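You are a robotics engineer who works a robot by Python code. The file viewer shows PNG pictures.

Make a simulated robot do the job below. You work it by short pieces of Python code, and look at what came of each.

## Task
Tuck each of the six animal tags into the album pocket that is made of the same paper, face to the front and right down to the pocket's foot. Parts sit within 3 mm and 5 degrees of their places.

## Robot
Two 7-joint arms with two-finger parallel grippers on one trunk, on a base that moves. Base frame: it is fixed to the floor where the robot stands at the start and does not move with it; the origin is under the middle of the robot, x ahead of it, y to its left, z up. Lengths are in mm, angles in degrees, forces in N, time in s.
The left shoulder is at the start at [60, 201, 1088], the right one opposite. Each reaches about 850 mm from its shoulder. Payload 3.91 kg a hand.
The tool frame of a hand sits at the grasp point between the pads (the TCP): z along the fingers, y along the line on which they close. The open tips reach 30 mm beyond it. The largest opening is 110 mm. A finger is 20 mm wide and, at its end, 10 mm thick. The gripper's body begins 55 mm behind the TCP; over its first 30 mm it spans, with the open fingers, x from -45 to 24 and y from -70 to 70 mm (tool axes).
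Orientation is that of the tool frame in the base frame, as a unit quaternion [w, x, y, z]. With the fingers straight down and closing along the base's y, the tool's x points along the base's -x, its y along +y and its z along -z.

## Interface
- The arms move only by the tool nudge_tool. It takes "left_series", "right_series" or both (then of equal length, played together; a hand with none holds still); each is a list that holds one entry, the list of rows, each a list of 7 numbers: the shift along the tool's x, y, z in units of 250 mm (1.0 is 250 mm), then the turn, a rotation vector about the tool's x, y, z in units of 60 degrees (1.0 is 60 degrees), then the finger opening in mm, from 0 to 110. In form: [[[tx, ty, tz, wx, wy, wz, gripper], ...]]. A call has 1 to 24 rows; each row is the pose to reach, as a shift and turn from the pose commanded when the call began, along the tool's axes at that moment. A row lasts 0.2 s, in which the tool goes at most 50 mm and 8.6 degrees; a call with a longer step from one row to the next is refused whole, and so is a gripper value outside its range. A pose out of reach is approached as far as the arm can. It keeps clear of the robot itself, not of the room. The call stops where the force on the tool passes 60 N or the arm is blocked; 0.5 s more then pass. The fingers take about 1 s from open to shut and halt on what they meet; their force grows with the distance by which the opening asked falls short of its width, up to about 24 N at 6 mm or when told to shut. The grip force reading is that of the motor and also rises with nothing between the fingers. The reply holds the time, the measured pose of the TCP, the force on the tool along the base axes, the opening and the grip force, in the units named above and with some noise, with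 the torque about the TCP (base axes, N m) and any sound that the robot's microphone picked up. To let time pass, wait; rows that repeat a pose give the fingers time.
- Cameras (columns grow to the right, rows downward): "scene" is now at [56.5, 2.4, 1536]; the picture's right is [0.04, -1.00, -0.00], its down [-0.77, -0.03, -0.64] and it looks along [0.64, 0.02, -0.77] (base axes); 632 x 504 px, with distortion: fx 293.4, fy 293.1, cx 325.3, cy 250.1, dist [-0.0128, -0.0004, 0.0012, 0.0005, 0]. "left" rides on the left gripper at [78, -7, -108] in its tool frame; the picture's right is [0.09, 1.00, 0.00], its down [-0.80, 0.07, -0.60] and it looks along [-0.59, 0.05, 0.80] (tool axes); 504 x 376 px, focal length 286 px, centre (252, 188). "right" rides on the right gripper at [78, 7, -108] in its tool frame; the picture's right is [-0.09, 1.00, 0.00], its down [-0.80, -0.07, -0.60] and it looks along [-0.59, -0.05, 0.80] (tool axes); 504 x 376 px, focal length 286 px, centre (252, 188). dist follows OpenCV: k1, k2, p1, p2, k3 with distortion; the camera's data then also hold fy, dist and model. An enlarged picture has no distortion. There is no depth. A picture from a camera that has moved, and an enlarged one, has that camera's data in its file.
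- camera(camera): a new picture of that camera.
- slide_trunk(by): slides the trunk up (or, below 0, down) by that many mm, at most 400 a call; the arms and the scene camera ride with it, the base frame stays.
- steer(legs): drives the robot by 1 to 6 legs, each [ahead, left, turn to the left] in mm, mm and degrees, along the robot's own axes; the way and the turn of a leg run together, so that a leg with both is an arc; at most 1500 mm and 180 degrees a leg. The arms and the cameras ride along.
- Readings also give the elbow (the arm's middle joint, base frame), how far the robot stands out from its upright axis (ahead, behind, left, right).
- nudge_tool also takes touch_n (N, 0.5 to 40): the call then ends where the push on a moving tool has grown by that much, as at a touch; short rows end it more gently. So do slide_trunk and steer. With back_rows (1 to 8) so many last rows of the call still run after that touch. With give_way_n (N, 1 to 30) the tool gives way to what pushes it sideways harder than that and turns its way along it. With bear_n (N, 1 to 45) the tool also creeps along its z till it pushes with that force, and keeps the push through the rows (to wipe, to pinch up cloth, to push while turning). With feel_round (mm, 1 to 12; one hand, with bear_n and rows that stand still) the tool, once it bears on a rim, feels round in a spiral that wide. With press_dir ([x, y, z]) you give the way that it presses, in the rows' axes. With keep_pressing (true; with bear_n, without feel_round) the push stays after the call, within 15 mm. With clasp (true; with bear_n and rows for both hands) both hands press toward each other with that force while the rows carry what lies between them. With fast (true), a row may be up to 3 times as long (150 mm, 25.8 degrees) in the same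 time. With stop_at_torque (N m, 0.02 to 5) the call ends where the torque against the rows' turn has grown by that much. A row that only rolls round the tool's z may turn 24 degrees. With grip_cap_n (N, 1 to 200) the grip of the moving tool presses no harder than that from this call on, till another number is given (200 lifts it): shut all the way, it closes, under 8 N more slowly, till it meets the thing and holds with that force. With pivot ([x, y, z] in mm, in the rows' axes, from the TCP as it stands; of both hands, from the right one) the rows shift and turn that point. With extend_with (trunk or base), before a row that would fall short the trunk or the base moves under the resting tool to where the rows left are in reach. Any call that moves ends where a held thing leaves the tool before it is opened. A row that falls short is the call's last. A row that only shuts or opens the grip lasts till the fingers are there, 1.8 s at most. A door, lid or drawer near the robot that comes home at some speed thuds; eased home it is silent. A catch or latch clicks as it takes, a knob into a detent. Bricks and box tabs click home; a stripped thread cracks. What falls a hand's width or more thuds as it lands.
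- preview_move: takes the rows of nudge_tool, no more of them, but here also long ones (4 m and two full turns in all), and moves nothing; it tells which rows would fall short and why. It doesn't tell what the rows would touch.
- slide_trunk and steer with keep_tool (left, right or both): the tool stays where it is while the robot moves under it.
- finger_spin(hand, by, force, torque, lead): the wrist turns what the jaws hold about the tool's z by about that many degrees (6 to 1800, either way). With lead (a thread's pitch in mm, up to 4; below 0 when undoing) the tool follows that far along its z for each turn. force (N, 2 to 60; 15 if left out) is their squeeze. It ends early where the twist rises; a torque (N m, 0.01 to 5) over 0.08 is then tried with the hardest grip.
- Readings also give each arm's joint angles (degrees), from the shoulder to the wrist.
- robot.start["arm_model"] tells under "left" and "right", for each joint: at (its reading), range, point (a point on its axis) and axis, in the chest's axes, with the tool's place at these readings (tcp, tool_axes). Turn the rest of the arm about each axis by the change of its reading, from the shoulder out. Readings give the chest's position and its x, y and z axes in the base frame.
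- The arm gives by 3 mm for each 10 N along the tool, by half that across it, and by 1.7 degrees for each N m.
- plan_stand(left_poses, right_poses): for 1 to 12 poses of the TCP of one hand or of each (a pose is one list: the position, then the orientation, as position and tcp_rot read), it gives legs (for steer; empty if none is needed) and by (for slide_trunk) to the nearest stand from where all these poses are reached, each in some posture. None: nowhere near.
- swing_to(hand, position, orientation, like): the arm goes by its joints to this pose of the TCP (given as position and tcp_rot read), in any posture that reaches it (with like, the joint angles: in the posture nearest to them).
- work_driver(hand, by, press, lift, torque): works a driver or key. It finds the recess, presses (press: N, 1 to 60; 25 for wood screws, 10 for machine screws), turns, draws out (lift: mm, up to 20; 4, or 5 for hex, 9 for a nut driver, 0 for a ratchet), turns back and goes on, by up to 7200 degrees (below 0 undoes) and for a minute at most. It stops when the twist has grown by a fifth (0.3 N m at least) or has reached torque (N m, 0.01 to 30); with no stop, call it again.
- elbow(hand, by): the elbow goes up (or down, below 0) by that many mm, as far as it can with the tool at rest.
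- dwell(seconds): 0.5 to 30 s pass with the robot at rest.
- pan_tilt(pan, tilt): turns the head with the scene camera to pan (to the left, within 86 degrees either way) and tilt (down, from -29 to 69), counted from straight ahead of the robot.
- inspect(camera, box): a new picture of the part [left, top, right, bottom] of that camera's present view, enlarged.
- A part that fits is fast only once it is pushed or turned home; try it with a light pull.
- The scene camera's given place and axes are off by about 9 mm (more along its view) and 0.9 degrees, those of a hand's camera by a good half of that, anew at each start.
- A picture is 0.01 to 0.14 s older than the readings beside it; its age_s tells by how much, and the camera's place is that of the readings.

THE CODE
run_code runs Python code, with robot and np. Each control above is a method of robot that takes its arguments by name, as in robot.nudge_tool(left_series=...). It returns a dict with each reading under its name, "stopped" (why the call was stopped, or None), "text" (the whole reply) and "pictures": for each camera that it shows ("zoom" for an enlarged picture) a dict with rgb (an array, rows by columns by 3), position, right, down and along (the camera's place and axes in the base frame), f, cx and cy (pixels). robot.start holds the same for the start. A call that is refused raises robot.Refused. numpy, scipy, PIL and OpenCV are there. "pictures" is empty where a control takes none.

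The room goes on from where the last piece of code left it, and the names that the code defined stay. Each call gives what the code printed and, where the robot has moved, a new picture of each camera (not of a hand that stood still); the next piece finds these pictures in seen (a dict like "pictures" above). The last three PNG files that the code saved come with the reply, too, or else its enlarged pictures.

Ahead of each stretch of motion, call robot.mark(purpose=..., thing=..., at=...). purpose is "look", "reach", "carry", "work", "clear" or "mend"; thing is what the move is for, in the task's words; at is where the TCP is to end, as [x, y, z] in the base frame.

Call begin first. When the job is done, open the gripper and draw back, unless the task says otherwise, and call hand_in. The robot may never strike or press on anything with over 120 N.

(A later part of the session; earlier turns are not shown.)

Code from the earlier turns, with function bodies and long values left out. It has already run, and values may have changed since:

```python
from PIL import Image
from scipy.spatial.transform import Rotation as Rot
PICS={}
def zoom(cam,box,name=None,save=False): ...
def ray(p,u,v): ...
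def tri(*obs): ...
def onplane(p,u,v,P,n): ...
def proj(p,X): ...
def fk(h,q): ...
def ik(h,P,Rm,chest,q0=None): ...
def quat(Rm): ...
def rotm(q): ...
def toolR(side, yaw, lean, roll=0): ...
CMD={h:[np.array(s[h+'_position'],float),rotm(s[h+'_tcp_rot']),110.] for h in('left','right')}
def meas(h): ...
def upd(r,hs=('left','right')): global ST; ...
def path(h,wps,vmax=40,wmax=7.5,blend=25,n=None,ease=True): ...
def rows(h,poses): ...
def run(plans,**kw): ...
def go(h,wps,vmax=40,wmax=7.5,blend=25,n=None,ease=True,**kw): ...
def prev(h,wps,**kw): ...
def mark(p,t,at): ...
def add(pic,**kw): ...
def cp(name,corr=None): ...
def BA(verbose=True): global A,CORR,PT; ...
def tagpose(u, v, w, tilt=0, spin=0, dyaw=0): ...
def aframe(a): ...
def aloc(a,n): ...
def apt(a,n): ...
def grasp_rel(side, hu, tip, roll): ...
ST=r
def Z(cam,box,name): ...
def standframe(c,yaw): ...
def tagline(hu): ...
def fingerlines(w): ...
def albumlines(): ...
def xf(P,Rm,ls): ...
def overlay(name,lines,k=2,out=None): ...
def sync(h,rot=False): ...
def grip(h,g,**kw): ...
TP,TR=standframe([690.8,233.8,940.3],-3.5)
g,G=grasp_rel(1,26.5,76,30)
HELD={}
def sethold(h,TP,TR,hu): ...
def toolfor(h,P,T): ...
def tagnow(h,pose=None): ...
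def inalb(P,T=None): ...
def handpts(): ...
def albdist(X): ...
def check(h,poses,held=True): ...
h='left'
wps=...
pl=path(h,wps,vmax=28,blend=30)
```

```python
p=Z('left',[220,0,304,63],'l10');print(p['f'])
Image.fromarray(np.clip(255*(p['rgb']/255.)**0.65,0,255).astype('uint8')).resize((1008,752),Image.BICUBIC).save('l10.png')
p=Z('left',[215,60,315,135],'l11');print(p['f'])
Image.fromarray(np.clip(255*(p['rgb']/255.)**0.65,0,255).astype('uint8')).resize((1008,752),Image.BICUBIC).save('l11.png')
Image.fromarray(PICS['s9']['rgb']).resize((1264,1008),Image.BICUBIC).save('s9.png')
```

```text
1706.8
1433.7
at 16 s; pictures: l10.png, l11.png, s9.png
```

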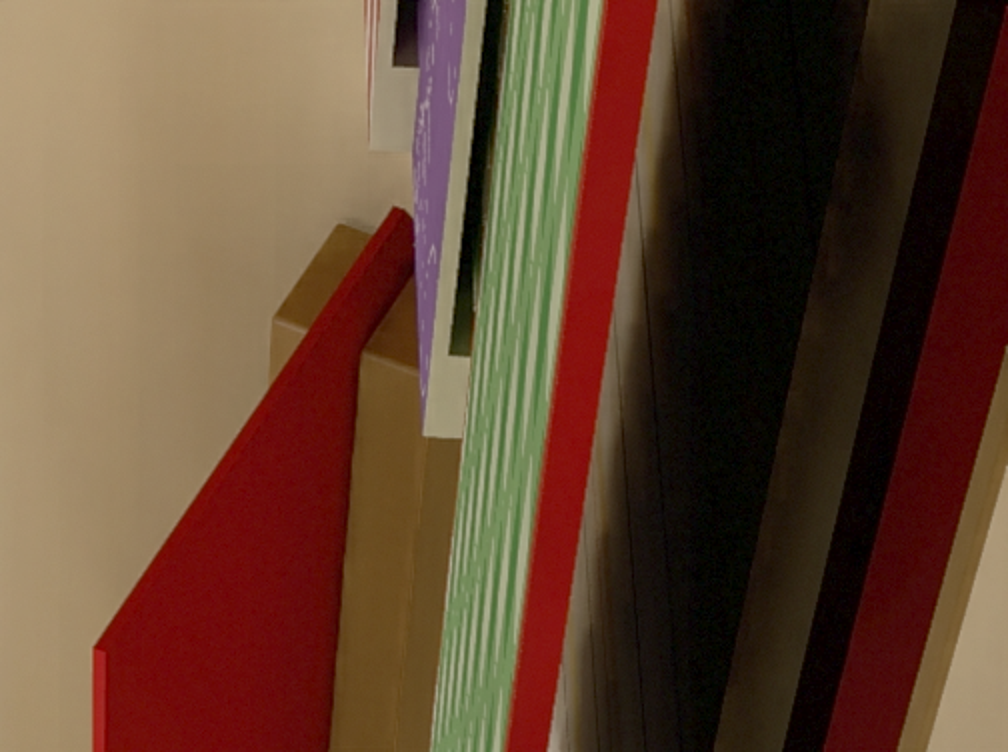

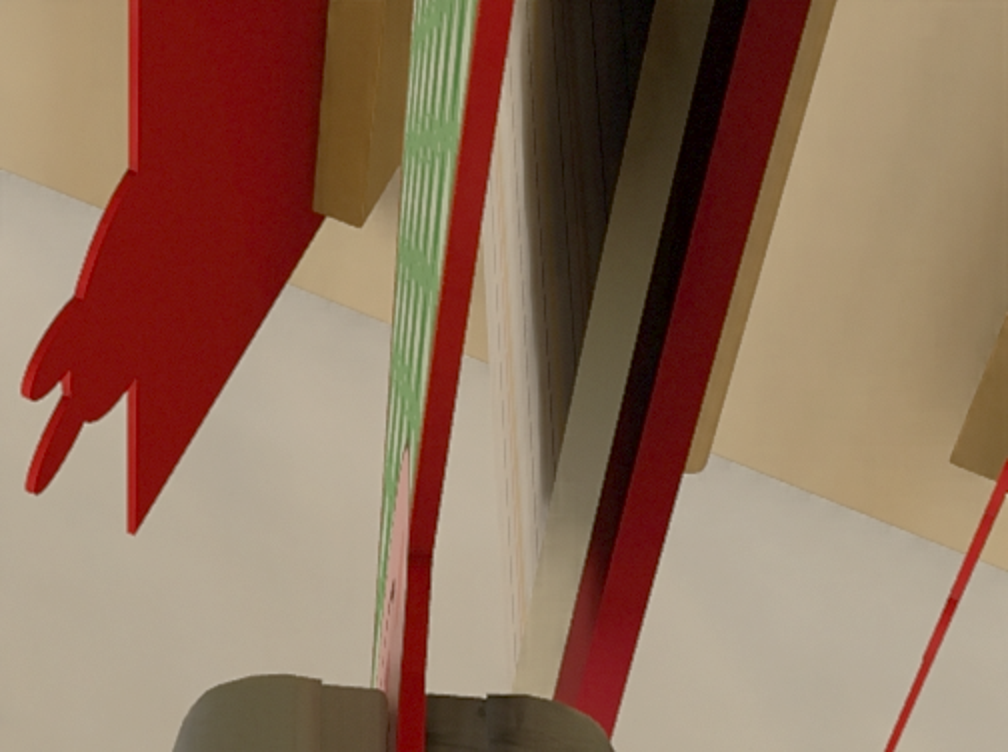

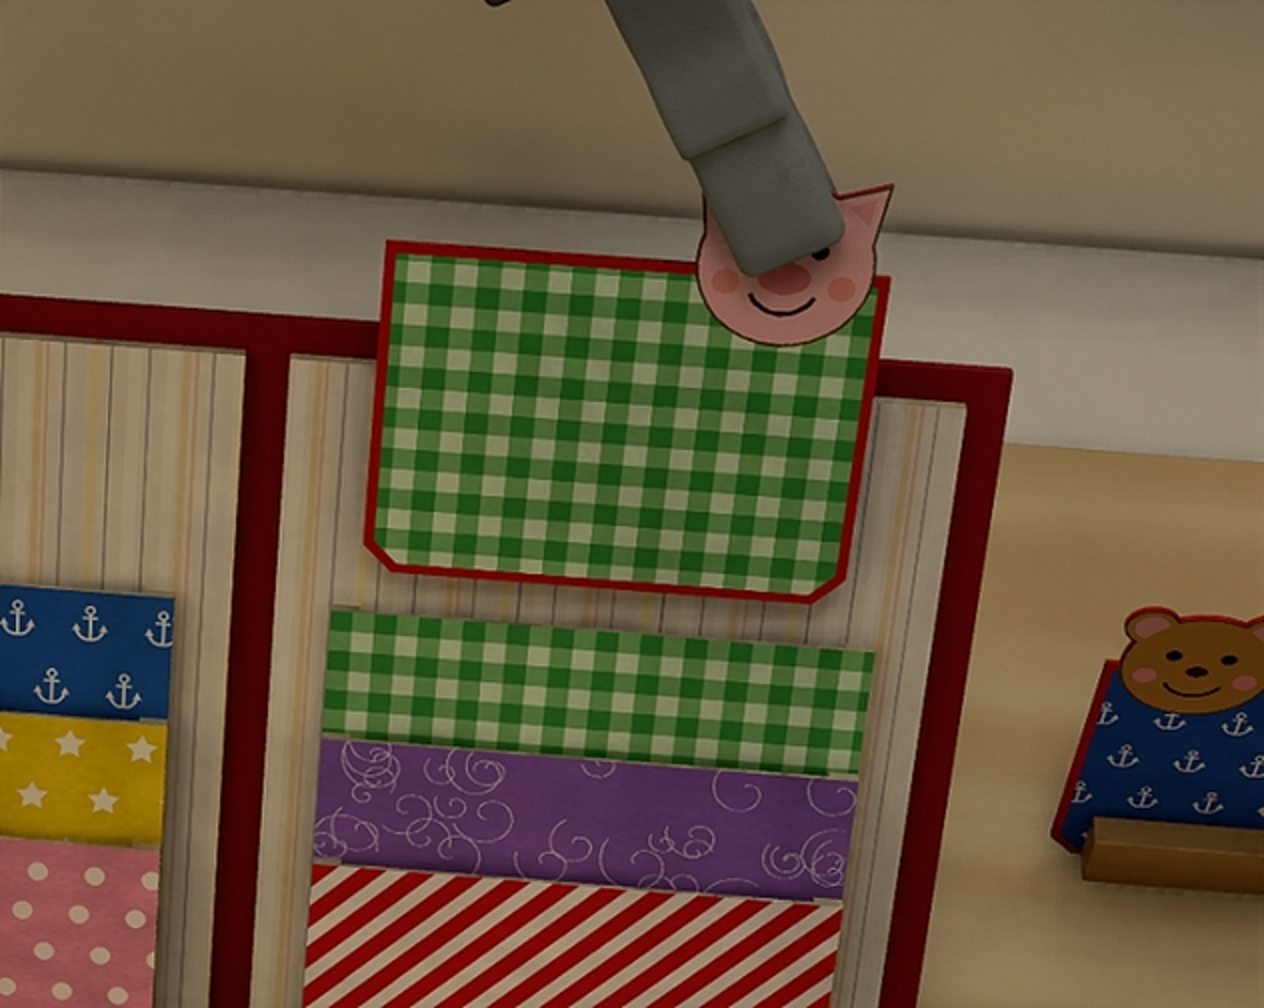

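```python
def onv(name,u,v,vv,k=2):
    O,M=aframe(A);return inalb(onplane(cp(name),(u+.5)/k-.5,(v+.5)/k-.5,O+M[:,1]*vv,M[:,1]))
def onw(name,u,v,ww,k=2):
    O,M=aframe(A);return inalb(onplane(cp(name),(u+.5)/k-.5,(v+.5)/k-.5,O+M[:,2]*ww,M[:,2]))
def ontag(name,h,u,v,k=2):
    P,T=tagnow(h,PICS[name]['tools'][h]);return (onplane(cp(name),(u+.5)/k-.5,(v+.5)/k-.5,P+T[:,2]*.65,T[:,2])-P)@T
print('cam',inalb(cp('l10')['position']))
for nm,vv,ps in[('purple front',81.6,[(423,436),(467,0)]),('purple inner',81.6,[(449,354),(486,0)]),('red front',53.8,[(370,149),(381,0)]),('red inner',53.8,[(392,65),(398,0)]),('red back',53.8,[(413,151),(419,67)]),('page',162.8,[(868,0),(717,752)]),('pageback',162.8,[(955,0),(787,752)]),('tag bot',122.3,[(508,0),(431,752)]),('tag top f',194,[(605,0),(506,752)]),('tag top b',194,[(657,0),(549,752)])]:
    print(nm,[onv('l10',*q,vv) for q in ps])
for nm,vv,ps in[('page',162.8,[(655,0),(513,690)]),('tag top f',194,[(478,0),(420,450)]),('tag top b',194,[(514,0),(445,450)])]:print(nm,[onv('l11',*q,vv) for q in ps])
for q in[(387,240),(890,277),(364,542),(391,571),(811,603),(845,579)]:print(q,ontag('s9','left',*q))
for q,w in[((329,610),3),((875,652),3),((320,739),6),((858,780),6),((312,864),9),((842,905),9),((341,862),8),((813,899),8)]:print(q,onw('s9',*q,w))
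print(A)
```

```text
cam [-29.2  280.18  26.94]
purple front [array([127.11,  81.6 ,   6.39]), array([98.56, 81.6 ,  6.36])]
purple inner [array([121.12,  81.6 ,   5.25]), array([98.5 , 81.6 ,  5.25])]
red front [array([127.01,  53.8 ,   9.12]), array([116.79,  53.8 ,   9.15])]
red inner [array([121.08,  53.8 ,   8.08]), array([116.72,  53.8 ,   8.03])]
red back [array([126.98,  53.8 ,   6.15]), array([121.11,  53.8 ,   6.25])]
page [array([ 45.5 , 162.8 ,   0.98]), array([ 77.77, 162.8 ,   0.8 ])]
pageback [array([ 45.33, 162.8 ,  -2.02]), array([ 77.62, 162.8 ,  -2.23])]
tag bot [array([ 72.27, 122.3 ,   8.68]), array([115.53, 122.3 ,   8.33])]
tag top f [array([ 26.04, 194.  ,  14.53]), array([ 49.68, 194.  ,  14.42])]
tag top b [array([ 25.96, 194.  ,  13.22]), array([ 49.61, 194.  ,  13.06])]
page [array([ 75.88, 162.8 ,   1.01]), array([134.9 , 162.8 ,   0.98])]
tag top f [array([ 48.29, 194.  ,  14.48]), array([ 73.26, 194.  ,  14.32])]
tag top b [array([ 48.22, 194.  ,  13.15]), array([ 73.21, 194.  ,  13.19])]
(387, 240) [-49.52  69.53   0.65]
(890, 277) [45.82 69.03  0.65]
(364, 542) [-49.85   3.74   0.65]
(391, 571) [-44.06  -2.41   0.65]
(811, 603) [39.58 -2.7   0.65]
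(845, 579) [45.55  3.29  0.65]
(329, 610) [ 15.38 109.67   3.  ]
(875, 652) [125.47 109.66   3.  ]
(320, 739) [15.39 81.66  6.  ]
(858, 780) [125.19  81.98   6.  ]
(312, 864) [15.54 53.87  9.  ]
(842, 905) [125.03  54.29   9.  ]
(341, 862) [21.51 54.34  8.  ]
(813, 899) [119.11  54.59   8.  ]
{'ax': np.float64(584.0043147001264), 'ay': np.float64(5.659683296329498), 'az': np.float64(897.7619317649892), 'yaw': np.float64(-3.393929466729502), 'lean': np.float64(25.038458987549486), 'uo': np.float64(125.94888216381281), 'ui': np.float64(15.984121478999217), 'v1': np.float64(53.842259521813716), 'dv': np.float64(27.830053122695475), 't': np.float64(2.8071559575233516), 'pu': np.float64(137.20317589057464), 'pi': np.float64(4.6680672633594105), 'pv': np.float64(162.96087218568968), 'pv0': np.float64(-1.2774938121531916), 'cu': np.float64(145.64918446961045), 'cv': np.float64(169.6941613420398), 'cv0': np.float64(-5.328876072021846), 'cw': np.float64(-3.522811956444347)}
at 16 s; pictures: none, as the robot has not moved
```

```python
def tagline(hu):
    a=np.linspace(0,2*np.pi,40)
    return [np.array([[-41.5,0,0],[41.5,0,0],[47.5,6,0],[47.5,72,0],[-47.5,72,0],[-47.5,6,0],[-41.5,0,0]]),np.c_[hu+17*np.cos(a),72+17*np.sin(a),0*a]]
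def standframe(c,yaw):
    Rm=Rot.from_euler('z',yaw,degrees=True).as_matrix();return np.array([c[0],c[1],c[2]-72.]),np.c_[-Rm[:,1],Rm[:,2],-Rm[:,0]]
def fixheld(h,du,dv,spin):
    Q=Rot.from_euler('z',spin,degrees=True).as_matrix()
    HELD[h]['g']=Q.T@(HELD[h]['g']-[du,dv,0]);HELD[h]['G']=Q.T@HELD[h]['G']
fixheld('left',-2.15,-2.55,-0.25);HELD['left']['hu']=28
print(inalb(*tagnow(h)))
sync(h,True)
P_,R_=toolfor(h,*tagpose(70.4,112.5,0.7,2.2,0,-0.05))
mark('carry','pig tag',P_)
r=go(h,[(P_,R_,0)],n=4)
print(inalb(*tagnow(h)))
def gam(name):
    p=PICS[name];Image.fromarray(np.clip(255*(p['rgb']/255.)**0.65,0,255).astype('uint8')).resize((p['rgb'].shape[1]*2,p['rgb'].shape[0]*2),Image.BICUBIC).save(name+'.png')
Z('left',[220,0,304,63],'l12');gam('l12');Z('scene',[320,210,400,280],'s10');gam('s10')
```

```text
(array([ 69.23, 121.79,   7.31]), array([ 0.35,  4.16, -0.22]))
left pos [ 667.   -82.1 1097.9] err [0.1  0.14 0.58] rot err [-0.03  0.15 -0.05] F [0.1, 1.5, -0.6] T [-0.01, -0.04, 0.03] w 0.0 24.2 q [-17.9, 73.5, 9.6, 24.9, 8.5, 98.1, -61.5]
t 17.6 stopped None chest [87.6, -0.9, 1138.5]
(array([ 70.29, 113.05,   1.12]), array([-0.11,  2.05,  0.02]))
at 18 s; pictures: scene, left, l12.png, s10.png
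```

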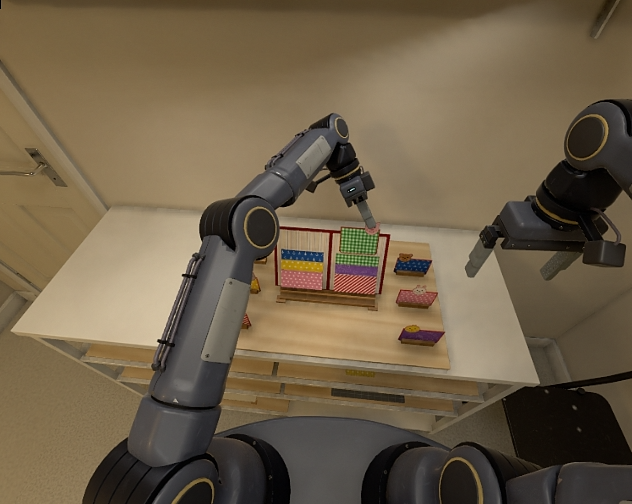

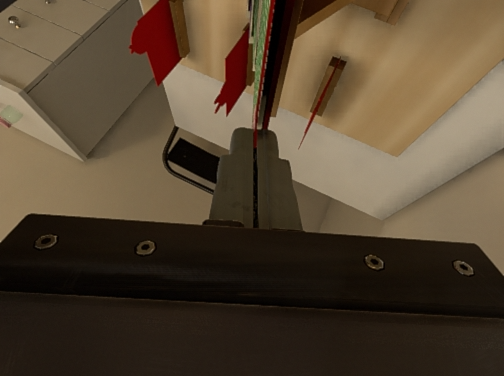

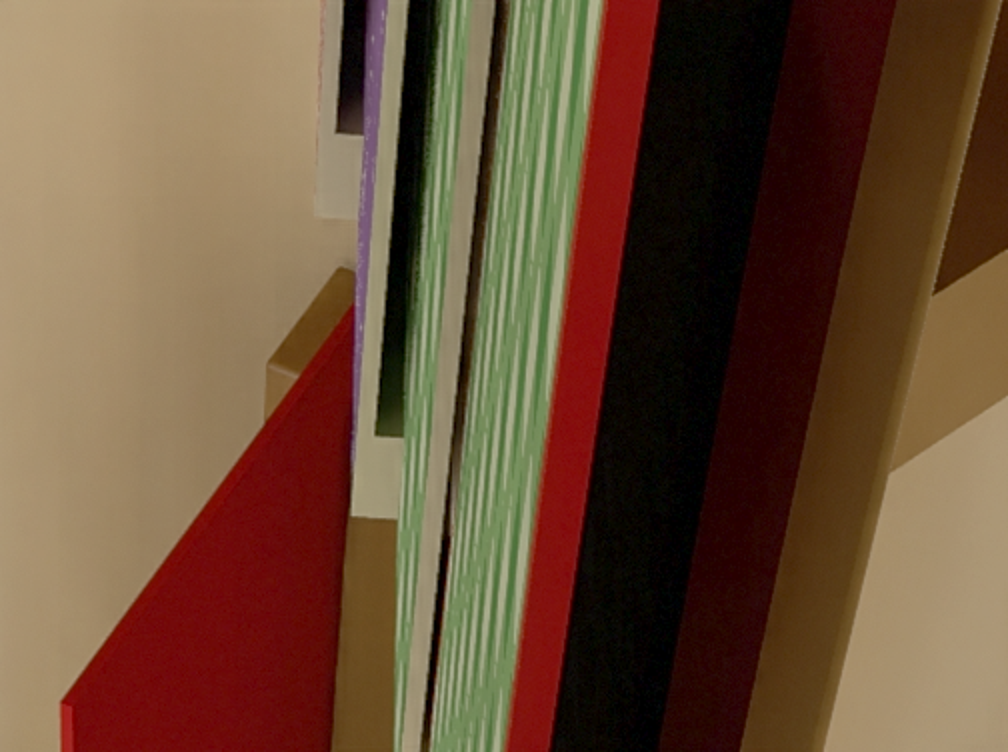

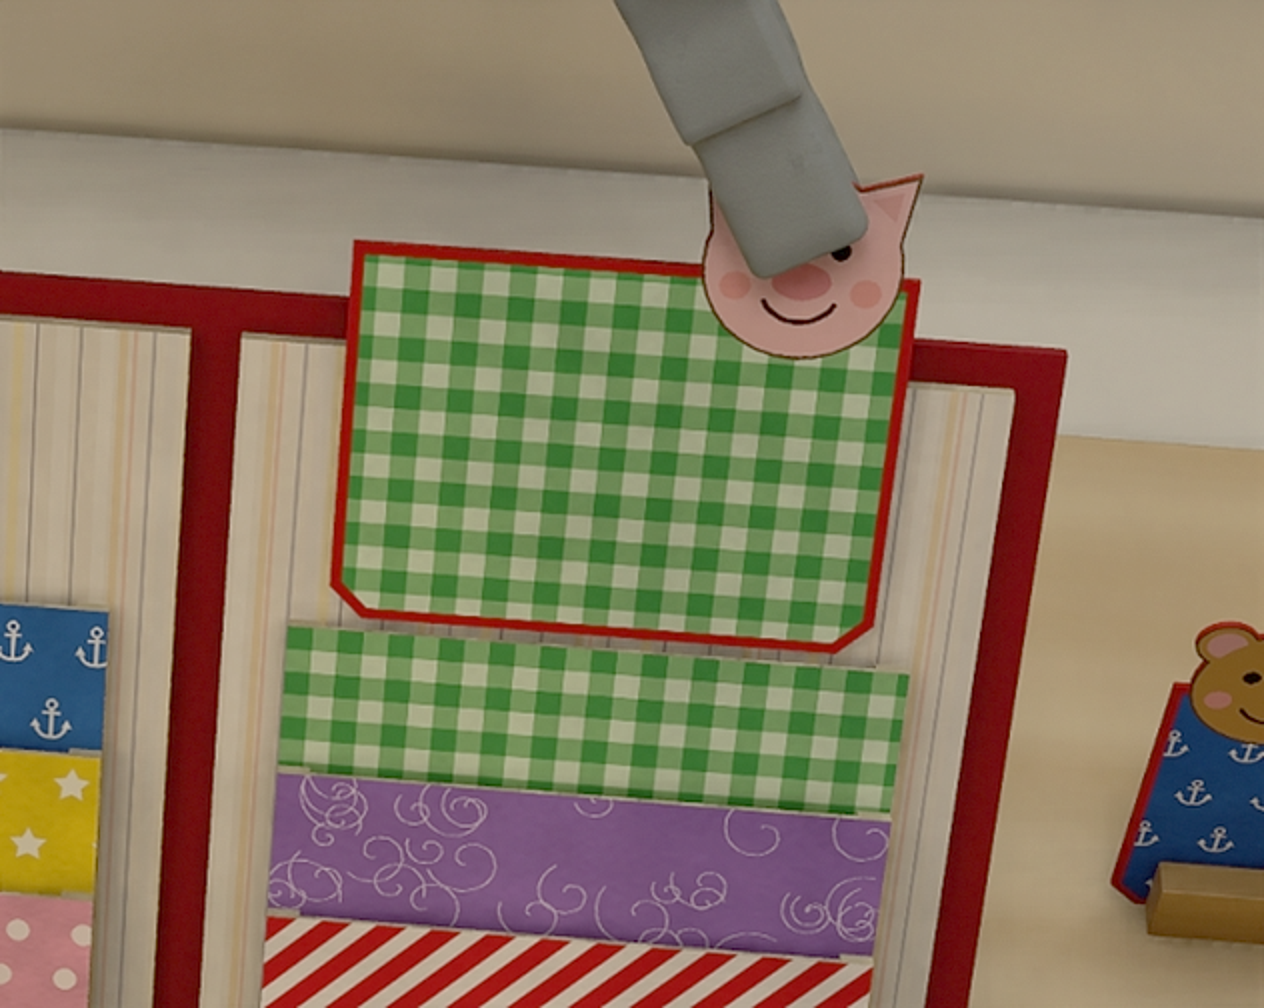

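```python
def cmdtag(h): return inalb(*tagnow(h,(CMD[h][0],CMD[h][1])))
P_,R_=toolfor(h,*tagpose(70.4,98,0.25,1.7,0,-0.05))
mark('carry','pig tag',P_)
r=go(h,[(*toolfor(h,*tagpose(70.4,108,0.4,2.1,0,-0.05)),0),(P_,R_,0)],n=6,blend=2,touch_n=3)
print(inalb(*tagnow(h)))
Z('left',[220,0,304,63],'l13');gam('l13');Z('left',[205,80,315,162],'l14');gam('l14');Z('scene',[320,210,400,280],'s11');gam('s11')
```

```text
left pos [ 663.4  -81.5 1083.3] err [ 1.37  0.45 -0.33] rot err [-0.04  0.19  0.06] F [0.2, -0.9, 0.5] T [-0.01, -0.01, 0.01] w 0.0 23.4 q [-17.1, 72.5, 9.6, 29.5, 8.5, 95.2, -62.2]
t 19.3 stopped None chest [87.6, -0.8, 1138.5]
(array([70.01, 98.24, -0.76]), array([-0.02,  1.52,  0.08]))
at 19 s; pictures: scene, left, l13.png, l14.png, s11.png
```

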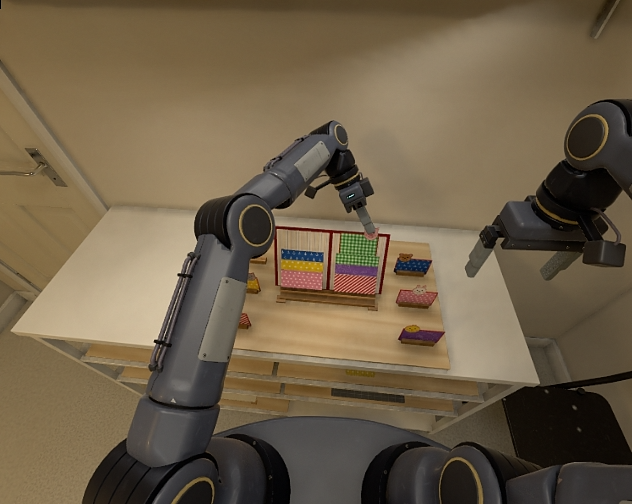

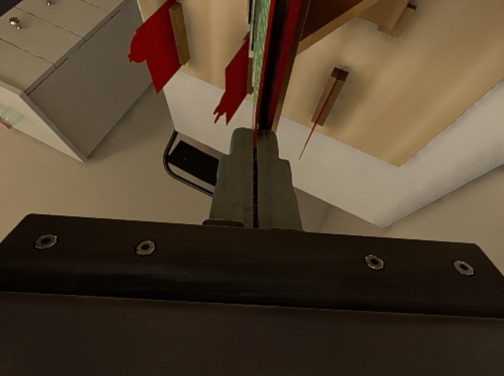

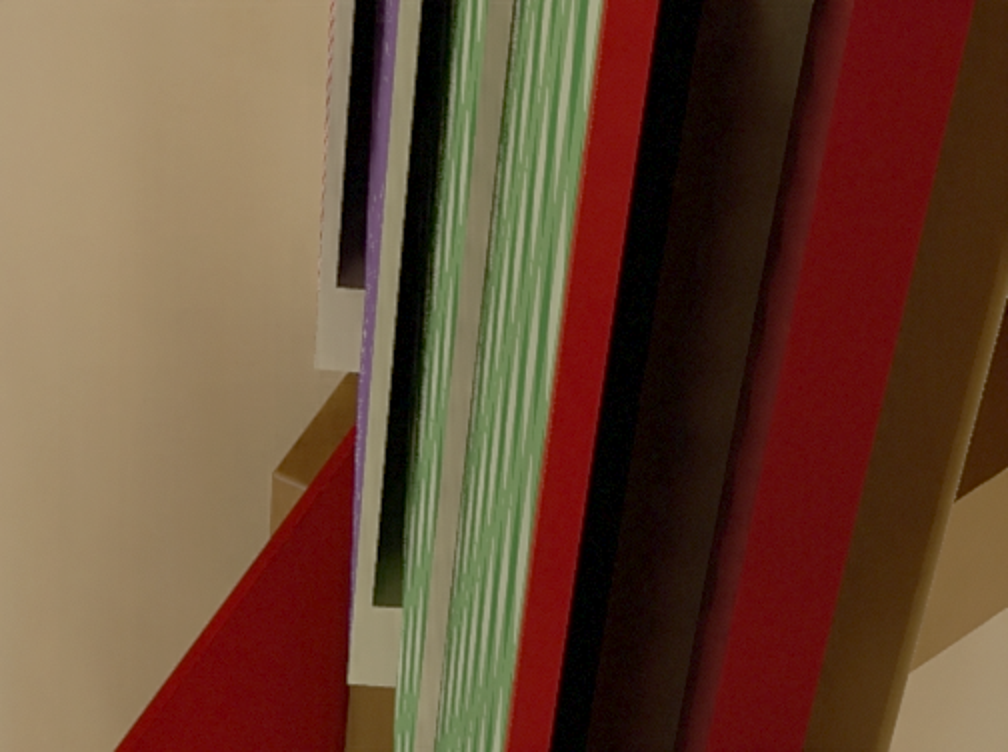

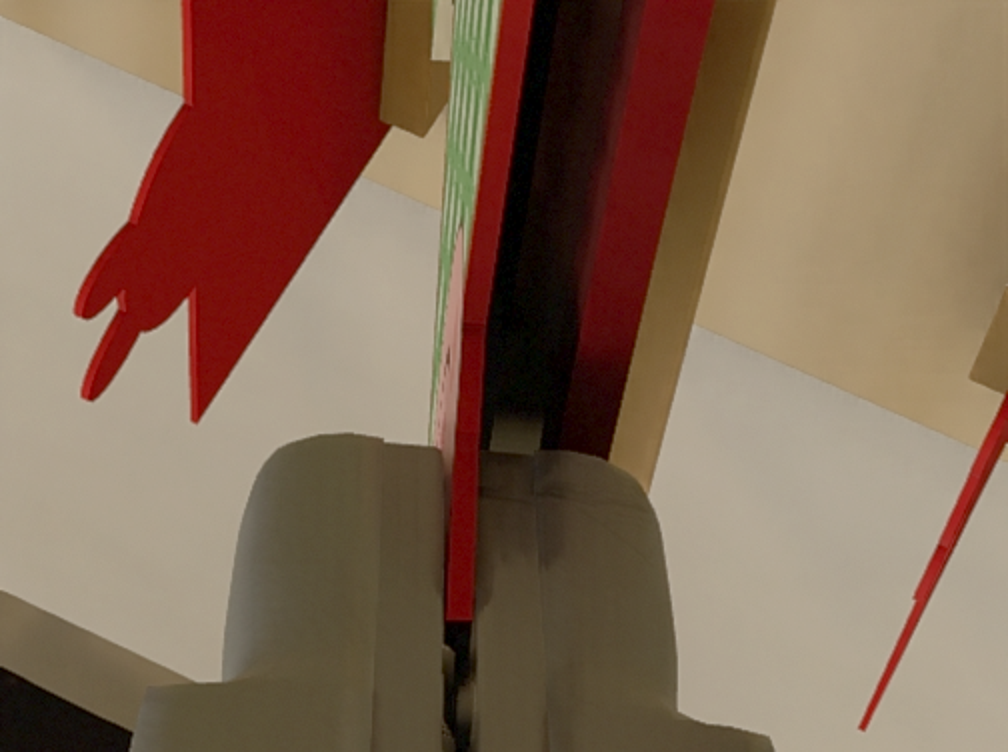

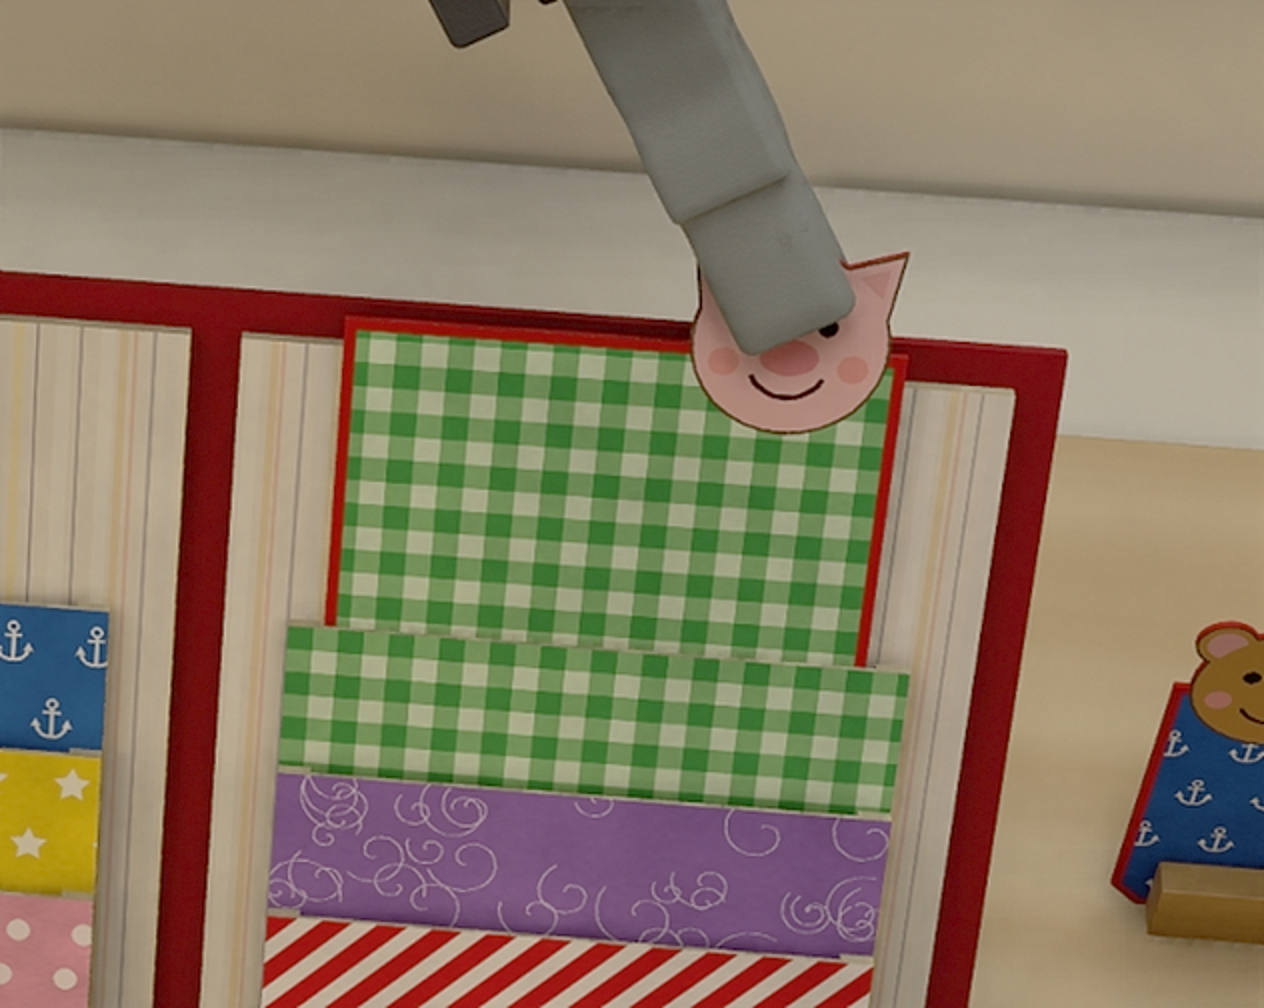

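```python
mark('clear','pig tag',CMD[h][0])
r=grip(h,18);print(r['text'])
Z('scene',[320,215,400,295],'s12');gam('s12')
```

```text
left pos [ 661.5  -81.5 1082.6] err [-0.53  0.45 -1.03] rot err [0.03 0.3  0.1 ] F [-0.3, -0.1, 0.0] T [-0.01, 0.02, -0.02] w 17.9 0.1 q [-17.2, 72.7, 9.6, 29.0, 8.5, 95.5, -62.1]
t 20.0 stopped None chest [87.6, -0.8, 1138.5]
clock: 20.0
left_position: [661.5, -81.5, 1082.6]
left_tcp_rot: [0.03, 0.651, 0.687, -0.32]
left_ft_force: [-0.3, -0.1, 0.0]
left_mean force: [0.0, 0.21, -0.11]
left_torque: [-0.01, 0.02, -0.02]
left_width: 17.9
left_finger_force: 0.1
left_joint angles: [-17.2, 72.7, 9.6, 29.0, 8.5, 95.5, -62.1]
left_elbow: [454.1, 145.0, 1266.5]
right_position: [431.9, -277.8, 1231.4]
right_tcp_rot: [-0.001, 0.0, 1.0, 0.001]
right_ft_force: [0.0, 0.6, 0.2]
right_mean force: [0.34, -0.03, 0.35]
right_torque: [0.01, -0.01, -0.01]
right_width: 109.9
right_finger_force: 0.0
right_joint angles: [11.5, -4.0, 16.4, 99.5, -18.8, 86.3, 6.5]
right_elbow: [121.3, -316.3, 1457.5]
left joints allow a turn about the tool's z of: [110.0, -240.0]
trunk travel left (down, up): [-584.0, 6.0]
robot x, y, heading: [83.0, -4.0, -0.1]
stands out: [713.0, 287.0, 289.0, 377.0]
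chest position: [87.6, -0.8, 1138.5]
chest axes: [[1.0, 0.0, -0.002], [0.0, 1.0, 0.0008], [0.002, -0.0008, 1.0]]
head pan, tilt: [2.0, 50.1]
at 20 s; pictures: scene, left, s12.png
```

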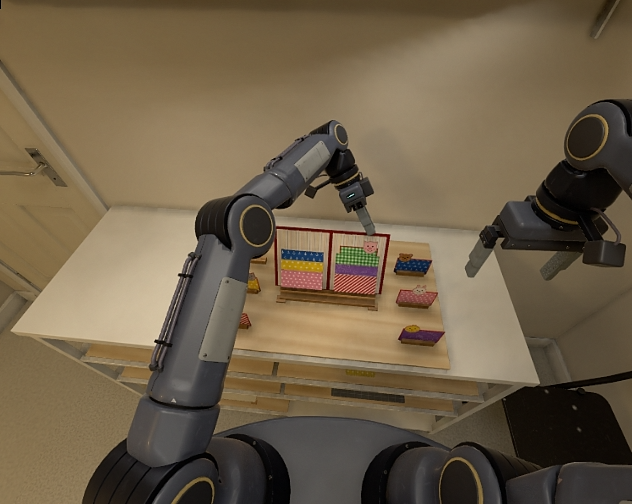

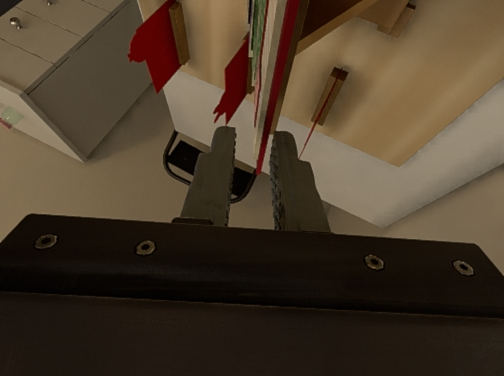

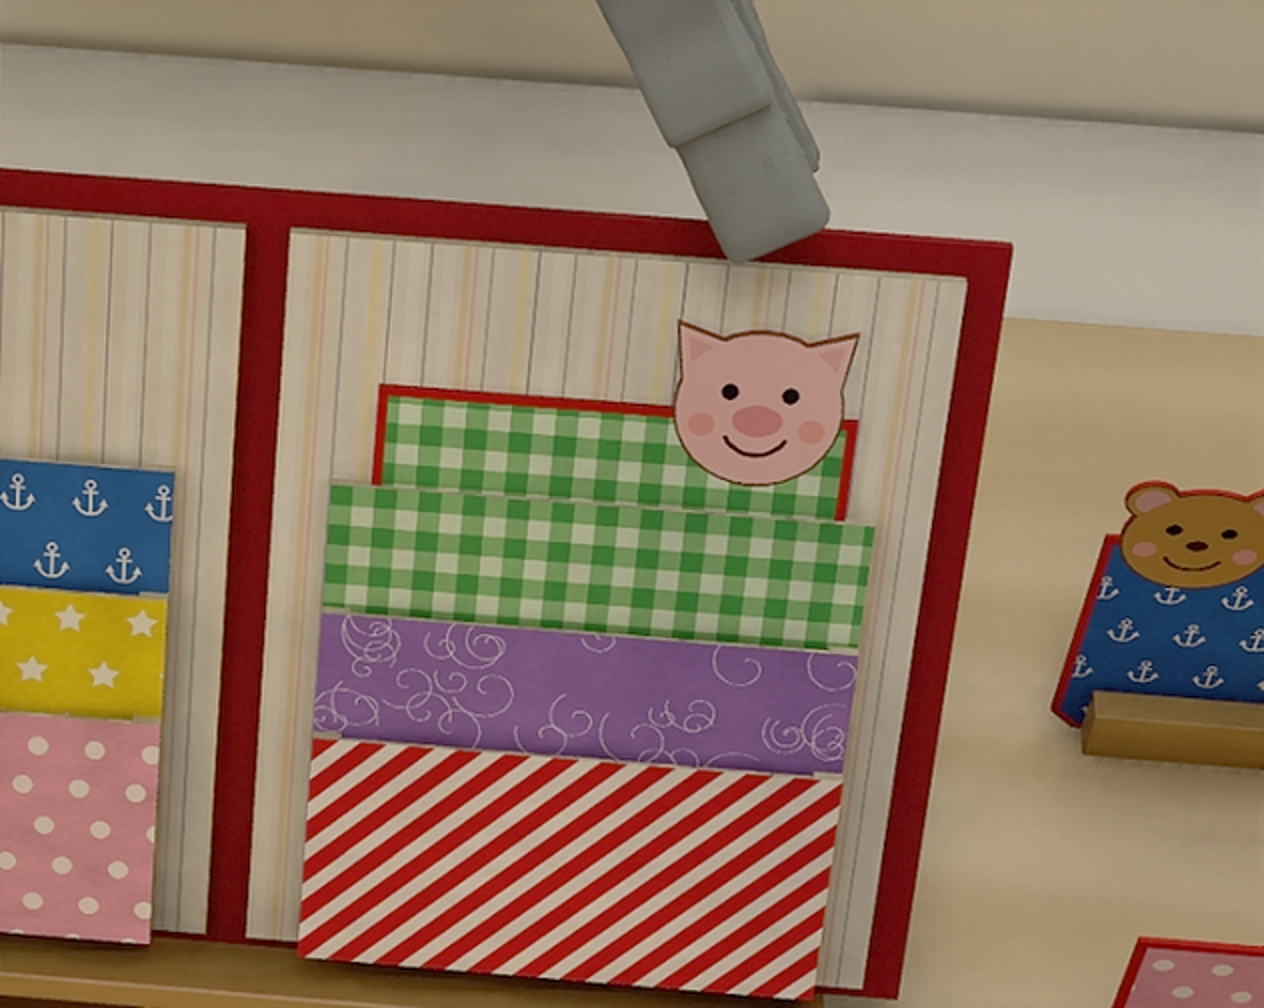

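```python
for q,w in[((379,384),1.5),((857,421),1.5),((330,484),3),((874,526),3),((299,957),9),((813,1000),9),((679,319),1.5),((860,333),1.5),((765,331),1.5),((752,485),1.5),((673,408),1.5),((844,420),1.5)]:print(q,onw('s12',*q,w))
Z('left',[215,0,315,75],'l15');gam('l15');Z('right',[425,112,490,160],'r4');gam('r4')
```

```text
(379, 384) [ 23.92 131.95   1.5 ]
(857, 421) [119.24 131.73   1.5 ]
(330, 484) [ 15.51 109.66   3.  ]
(874, 526) [125.2  109.62   3.  ]
(299, 957) [15.86  0.02  9.  ]
(813, 1000) [125.3    0.06   9.  ]
(679, 319) [ 81.98 150.83   1.5 ]
(860, 333) [117.53 150.71   1.5 ]
(765, 331) [ 99.02 149.63   1.5 ]
(752, 485) [100.15 115.93   1.5 ]
(673, 408) [ 82.73 131.55   1.5 ]
(844, 420) [116.67 131.74   1.5 ]
at 20 s; pictures: l15.png, r4.png
```

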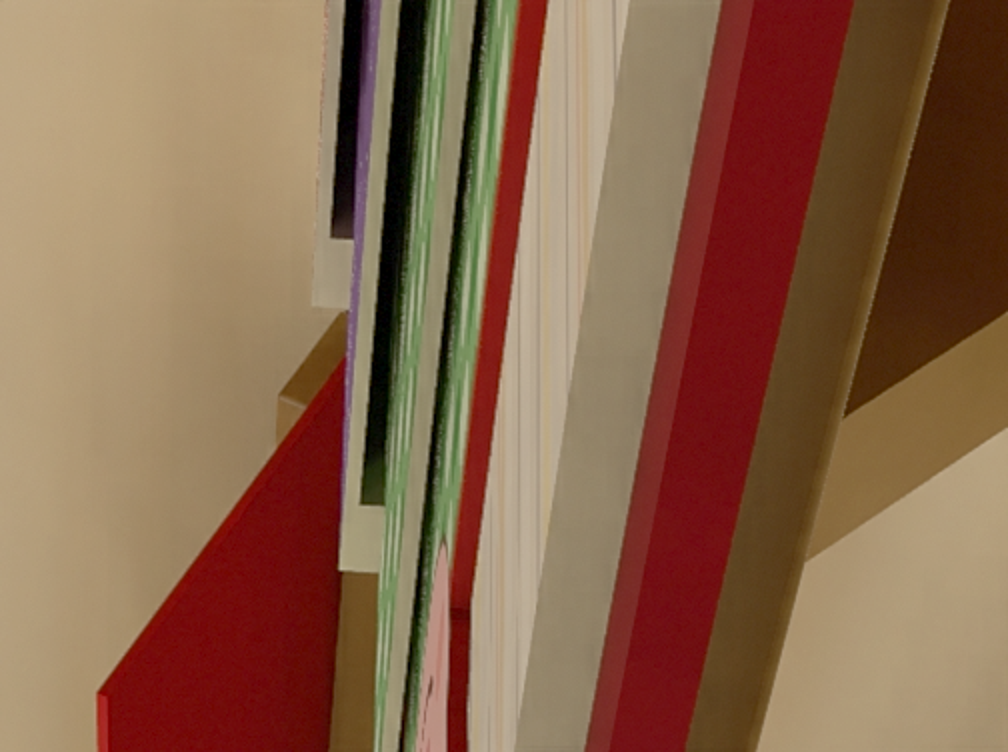

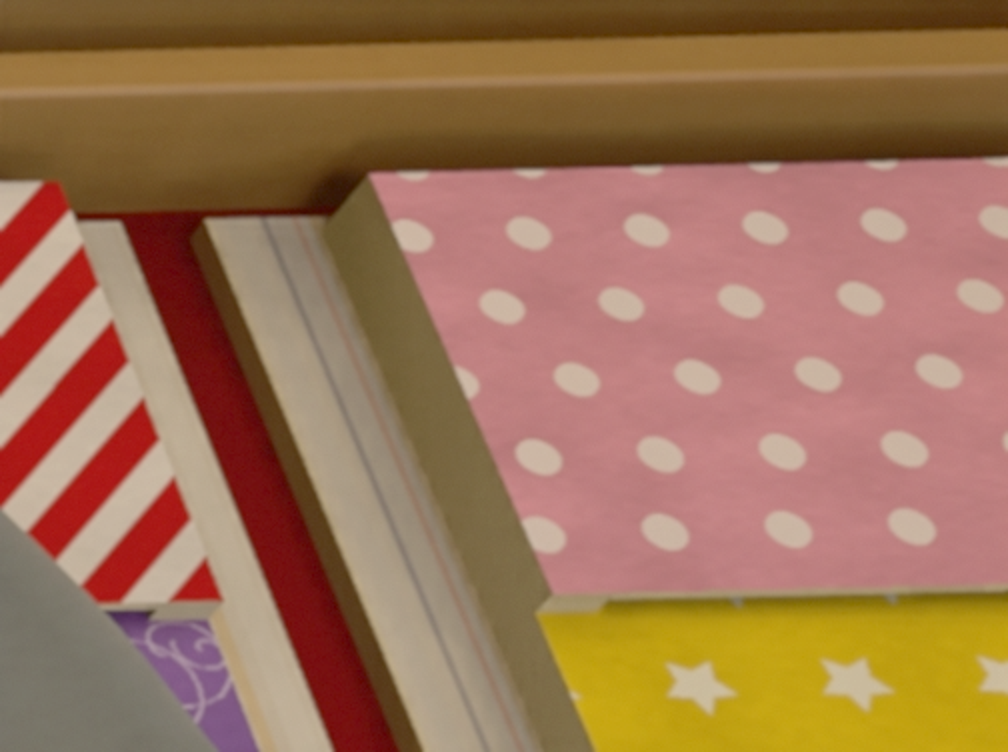

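```python
for t in('bear','pink','pur'):
    d=PT[t+'L']-PT[t+'R'];print(t,(PT[t+'L']+PT[t+'R'])/2,np.degrees(np.arctan2(-d[0],d[1])))
for t in('pig','cat','frog'):print(t,PT[t+'R']+47.5*np.array([.061,.998,0]),PT[t+'LowR'])
TAG={'cat':([588.7,240.3,940],28),'frog':([484.0,246.6,940],0),'bear':([664.4,-233.8,940],-28),'bunny':([559.7,-227.6,940],0),'chick':([454.6,-221.2,940],-28)}
def graspfor(h,t,tip,roll,yaw=-3.45):
    TP,TR=standframe(TAG[t][0],yaw);g,G=grasp_rel(1 if h=='left' else -1,TAG[t][1],tip,roll);return TP+TR@g,TR@G
O,M=aframe(A)
Pc,Rc=graspfor('left','cat',78,0);Pb,Rb=graspfor('right','bear',79,30)
sync('right',True)
Pl=CMD['left'][0]
wl=[(Pl+M@[-15,35,25],None,18),(Pc+[10,-25,125],Rc,20),(Pc+[0,0,30],None,20)]
wr=[(Pb+[-25,-8,85],Rb,20),(Pb+[0,0,32],None,20)]
pl=path('left',wl,n=19,blend=45);pr=path('right',wr,n=19,blend=35)
check('left',pl,False);check('right',pr,False)
print(robot.preview_move(left_series=[rows('left',pl)],right_series=[rows('right',pr)])['text'])
```

```text
bear [ 664.38 -233.86  939.38] -3.8888360483646567
pink [ 559.59 -227.7   939.38] -3.7344780864121905
pur [ 453.39 -221.04  939.66] -4.05186319215131
pig [691.13 233.71 940.31] [689.59 186.58 873.02]
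cat [588.07 240.07 939.26] [585.18 192.96 872.93]
frog [483.73 246.29 937.66] [480.69 199.03 872.52]
[ 661.  -79. 1091.] 9
[ 659.  -74. 1105.] 21
[ 654.  -60. 1122.] 37
[ 649.  -38. 1123.] 39
[ 644.  -16. 1121.] 38
[ 638.    6. 1119.] 38
[ 633.   29. 1117.] 39
[ 628.   51. 1114.] 40
[ 623.   73. 1112.] 43
[ 618.   95. 1110.] 46
[ 613.  117. 1108.] 49
[ 608.  140. 1106.] 53
[ 603.  162. 1101.] 57
[ 598.  181. 1090.] 60
[ 594.  194. 1072.] 62
[ 592.  201. 1050.] 54
[ 589.  207. 1028.] 34
[ 588.  210. 1013.] 24
[ 587.  212. 1006.] 21
[ 436. -277. 1228.] 277
[ 445. -275. 1220.] 265
[ 459. -271. 1209.] 248
[ 472. -268. 1198.] 231
[ 486. -265. 1186.] 214
[ 499. -262. 1175.] 197
[ 513. -259. 1164.] 181
[ 526. -256. 1153.] 165
[ 540. -252. 1141.] 149
[ 554. -249. 1130.] 132
[ 567. -246. 1119.] 117
[ 581. -243. 1108.] 103
[ 594. -240. 1096.] 90
[ 608. -236. 1085.] 78
[ 621. -233. 1074.] 69
[ 636. -230. 1060.] 63
[ 652. -225. 1033.] 57
[ 661. -222. 1014.] 55
[ 665. -221. 1005.] 55
every row is in reach
at 20 s; pictures: scene
```

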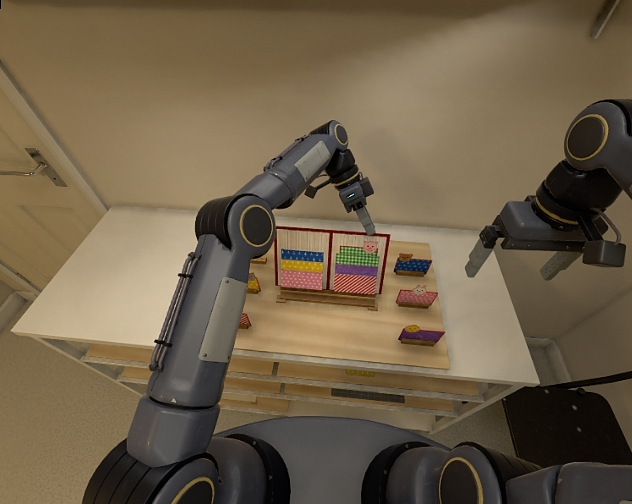

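```python
mark('reach','bear tag',pr[-1][0])
r=run({'left':pl,'right':pr})
Z('right',[160,10,340,145],'r5');Z('scene',[375,200,465,285],'s13');Z('left',[165,0,365,150],'l16')
def tagov(name,h,t,k=2): overlay(name,xf(*meas(h),fingerlines(ST[h+'_width']))+xf(*standframe(TAG[t][0],-3.45),tagline(TAG[t][1])),k)
tagov('r5','right','bear');tagov('s13','right','bear');tagov('l16','left','cat')
```

```text
left pos [ 587.6  213.5 1005.8] err [ 0.58  1.15 -0.2 ] rot err [ 0.17  0.32 -0.2 ] F [-0.1, -0.1, 0.0] T [0.02, 0.03, 0.02] w 17.9 0.1 q [-6.0, 36.7, -6.2, 93.2, -20.8, 52.7, -79.7]
right pos [ 664.4 -220.7 1007.3] err [-0.78  0.12  2.32] rot err [ 0.08  0.02 -0.07] F [-0.6, 0.0, 0.0] T [0.01, -0.02, 0.04] w 19.0 0.1 q [23.6, 48.5, 22.8, 71.5, -7.6, 62.1, -91.5]
t 25.3 stopped None chest [88.1, -0.3, 1139.0]
at 25 s; pictures: scene, right, left, ov_r5.png, ov_s13.png, ov_l16.png
```

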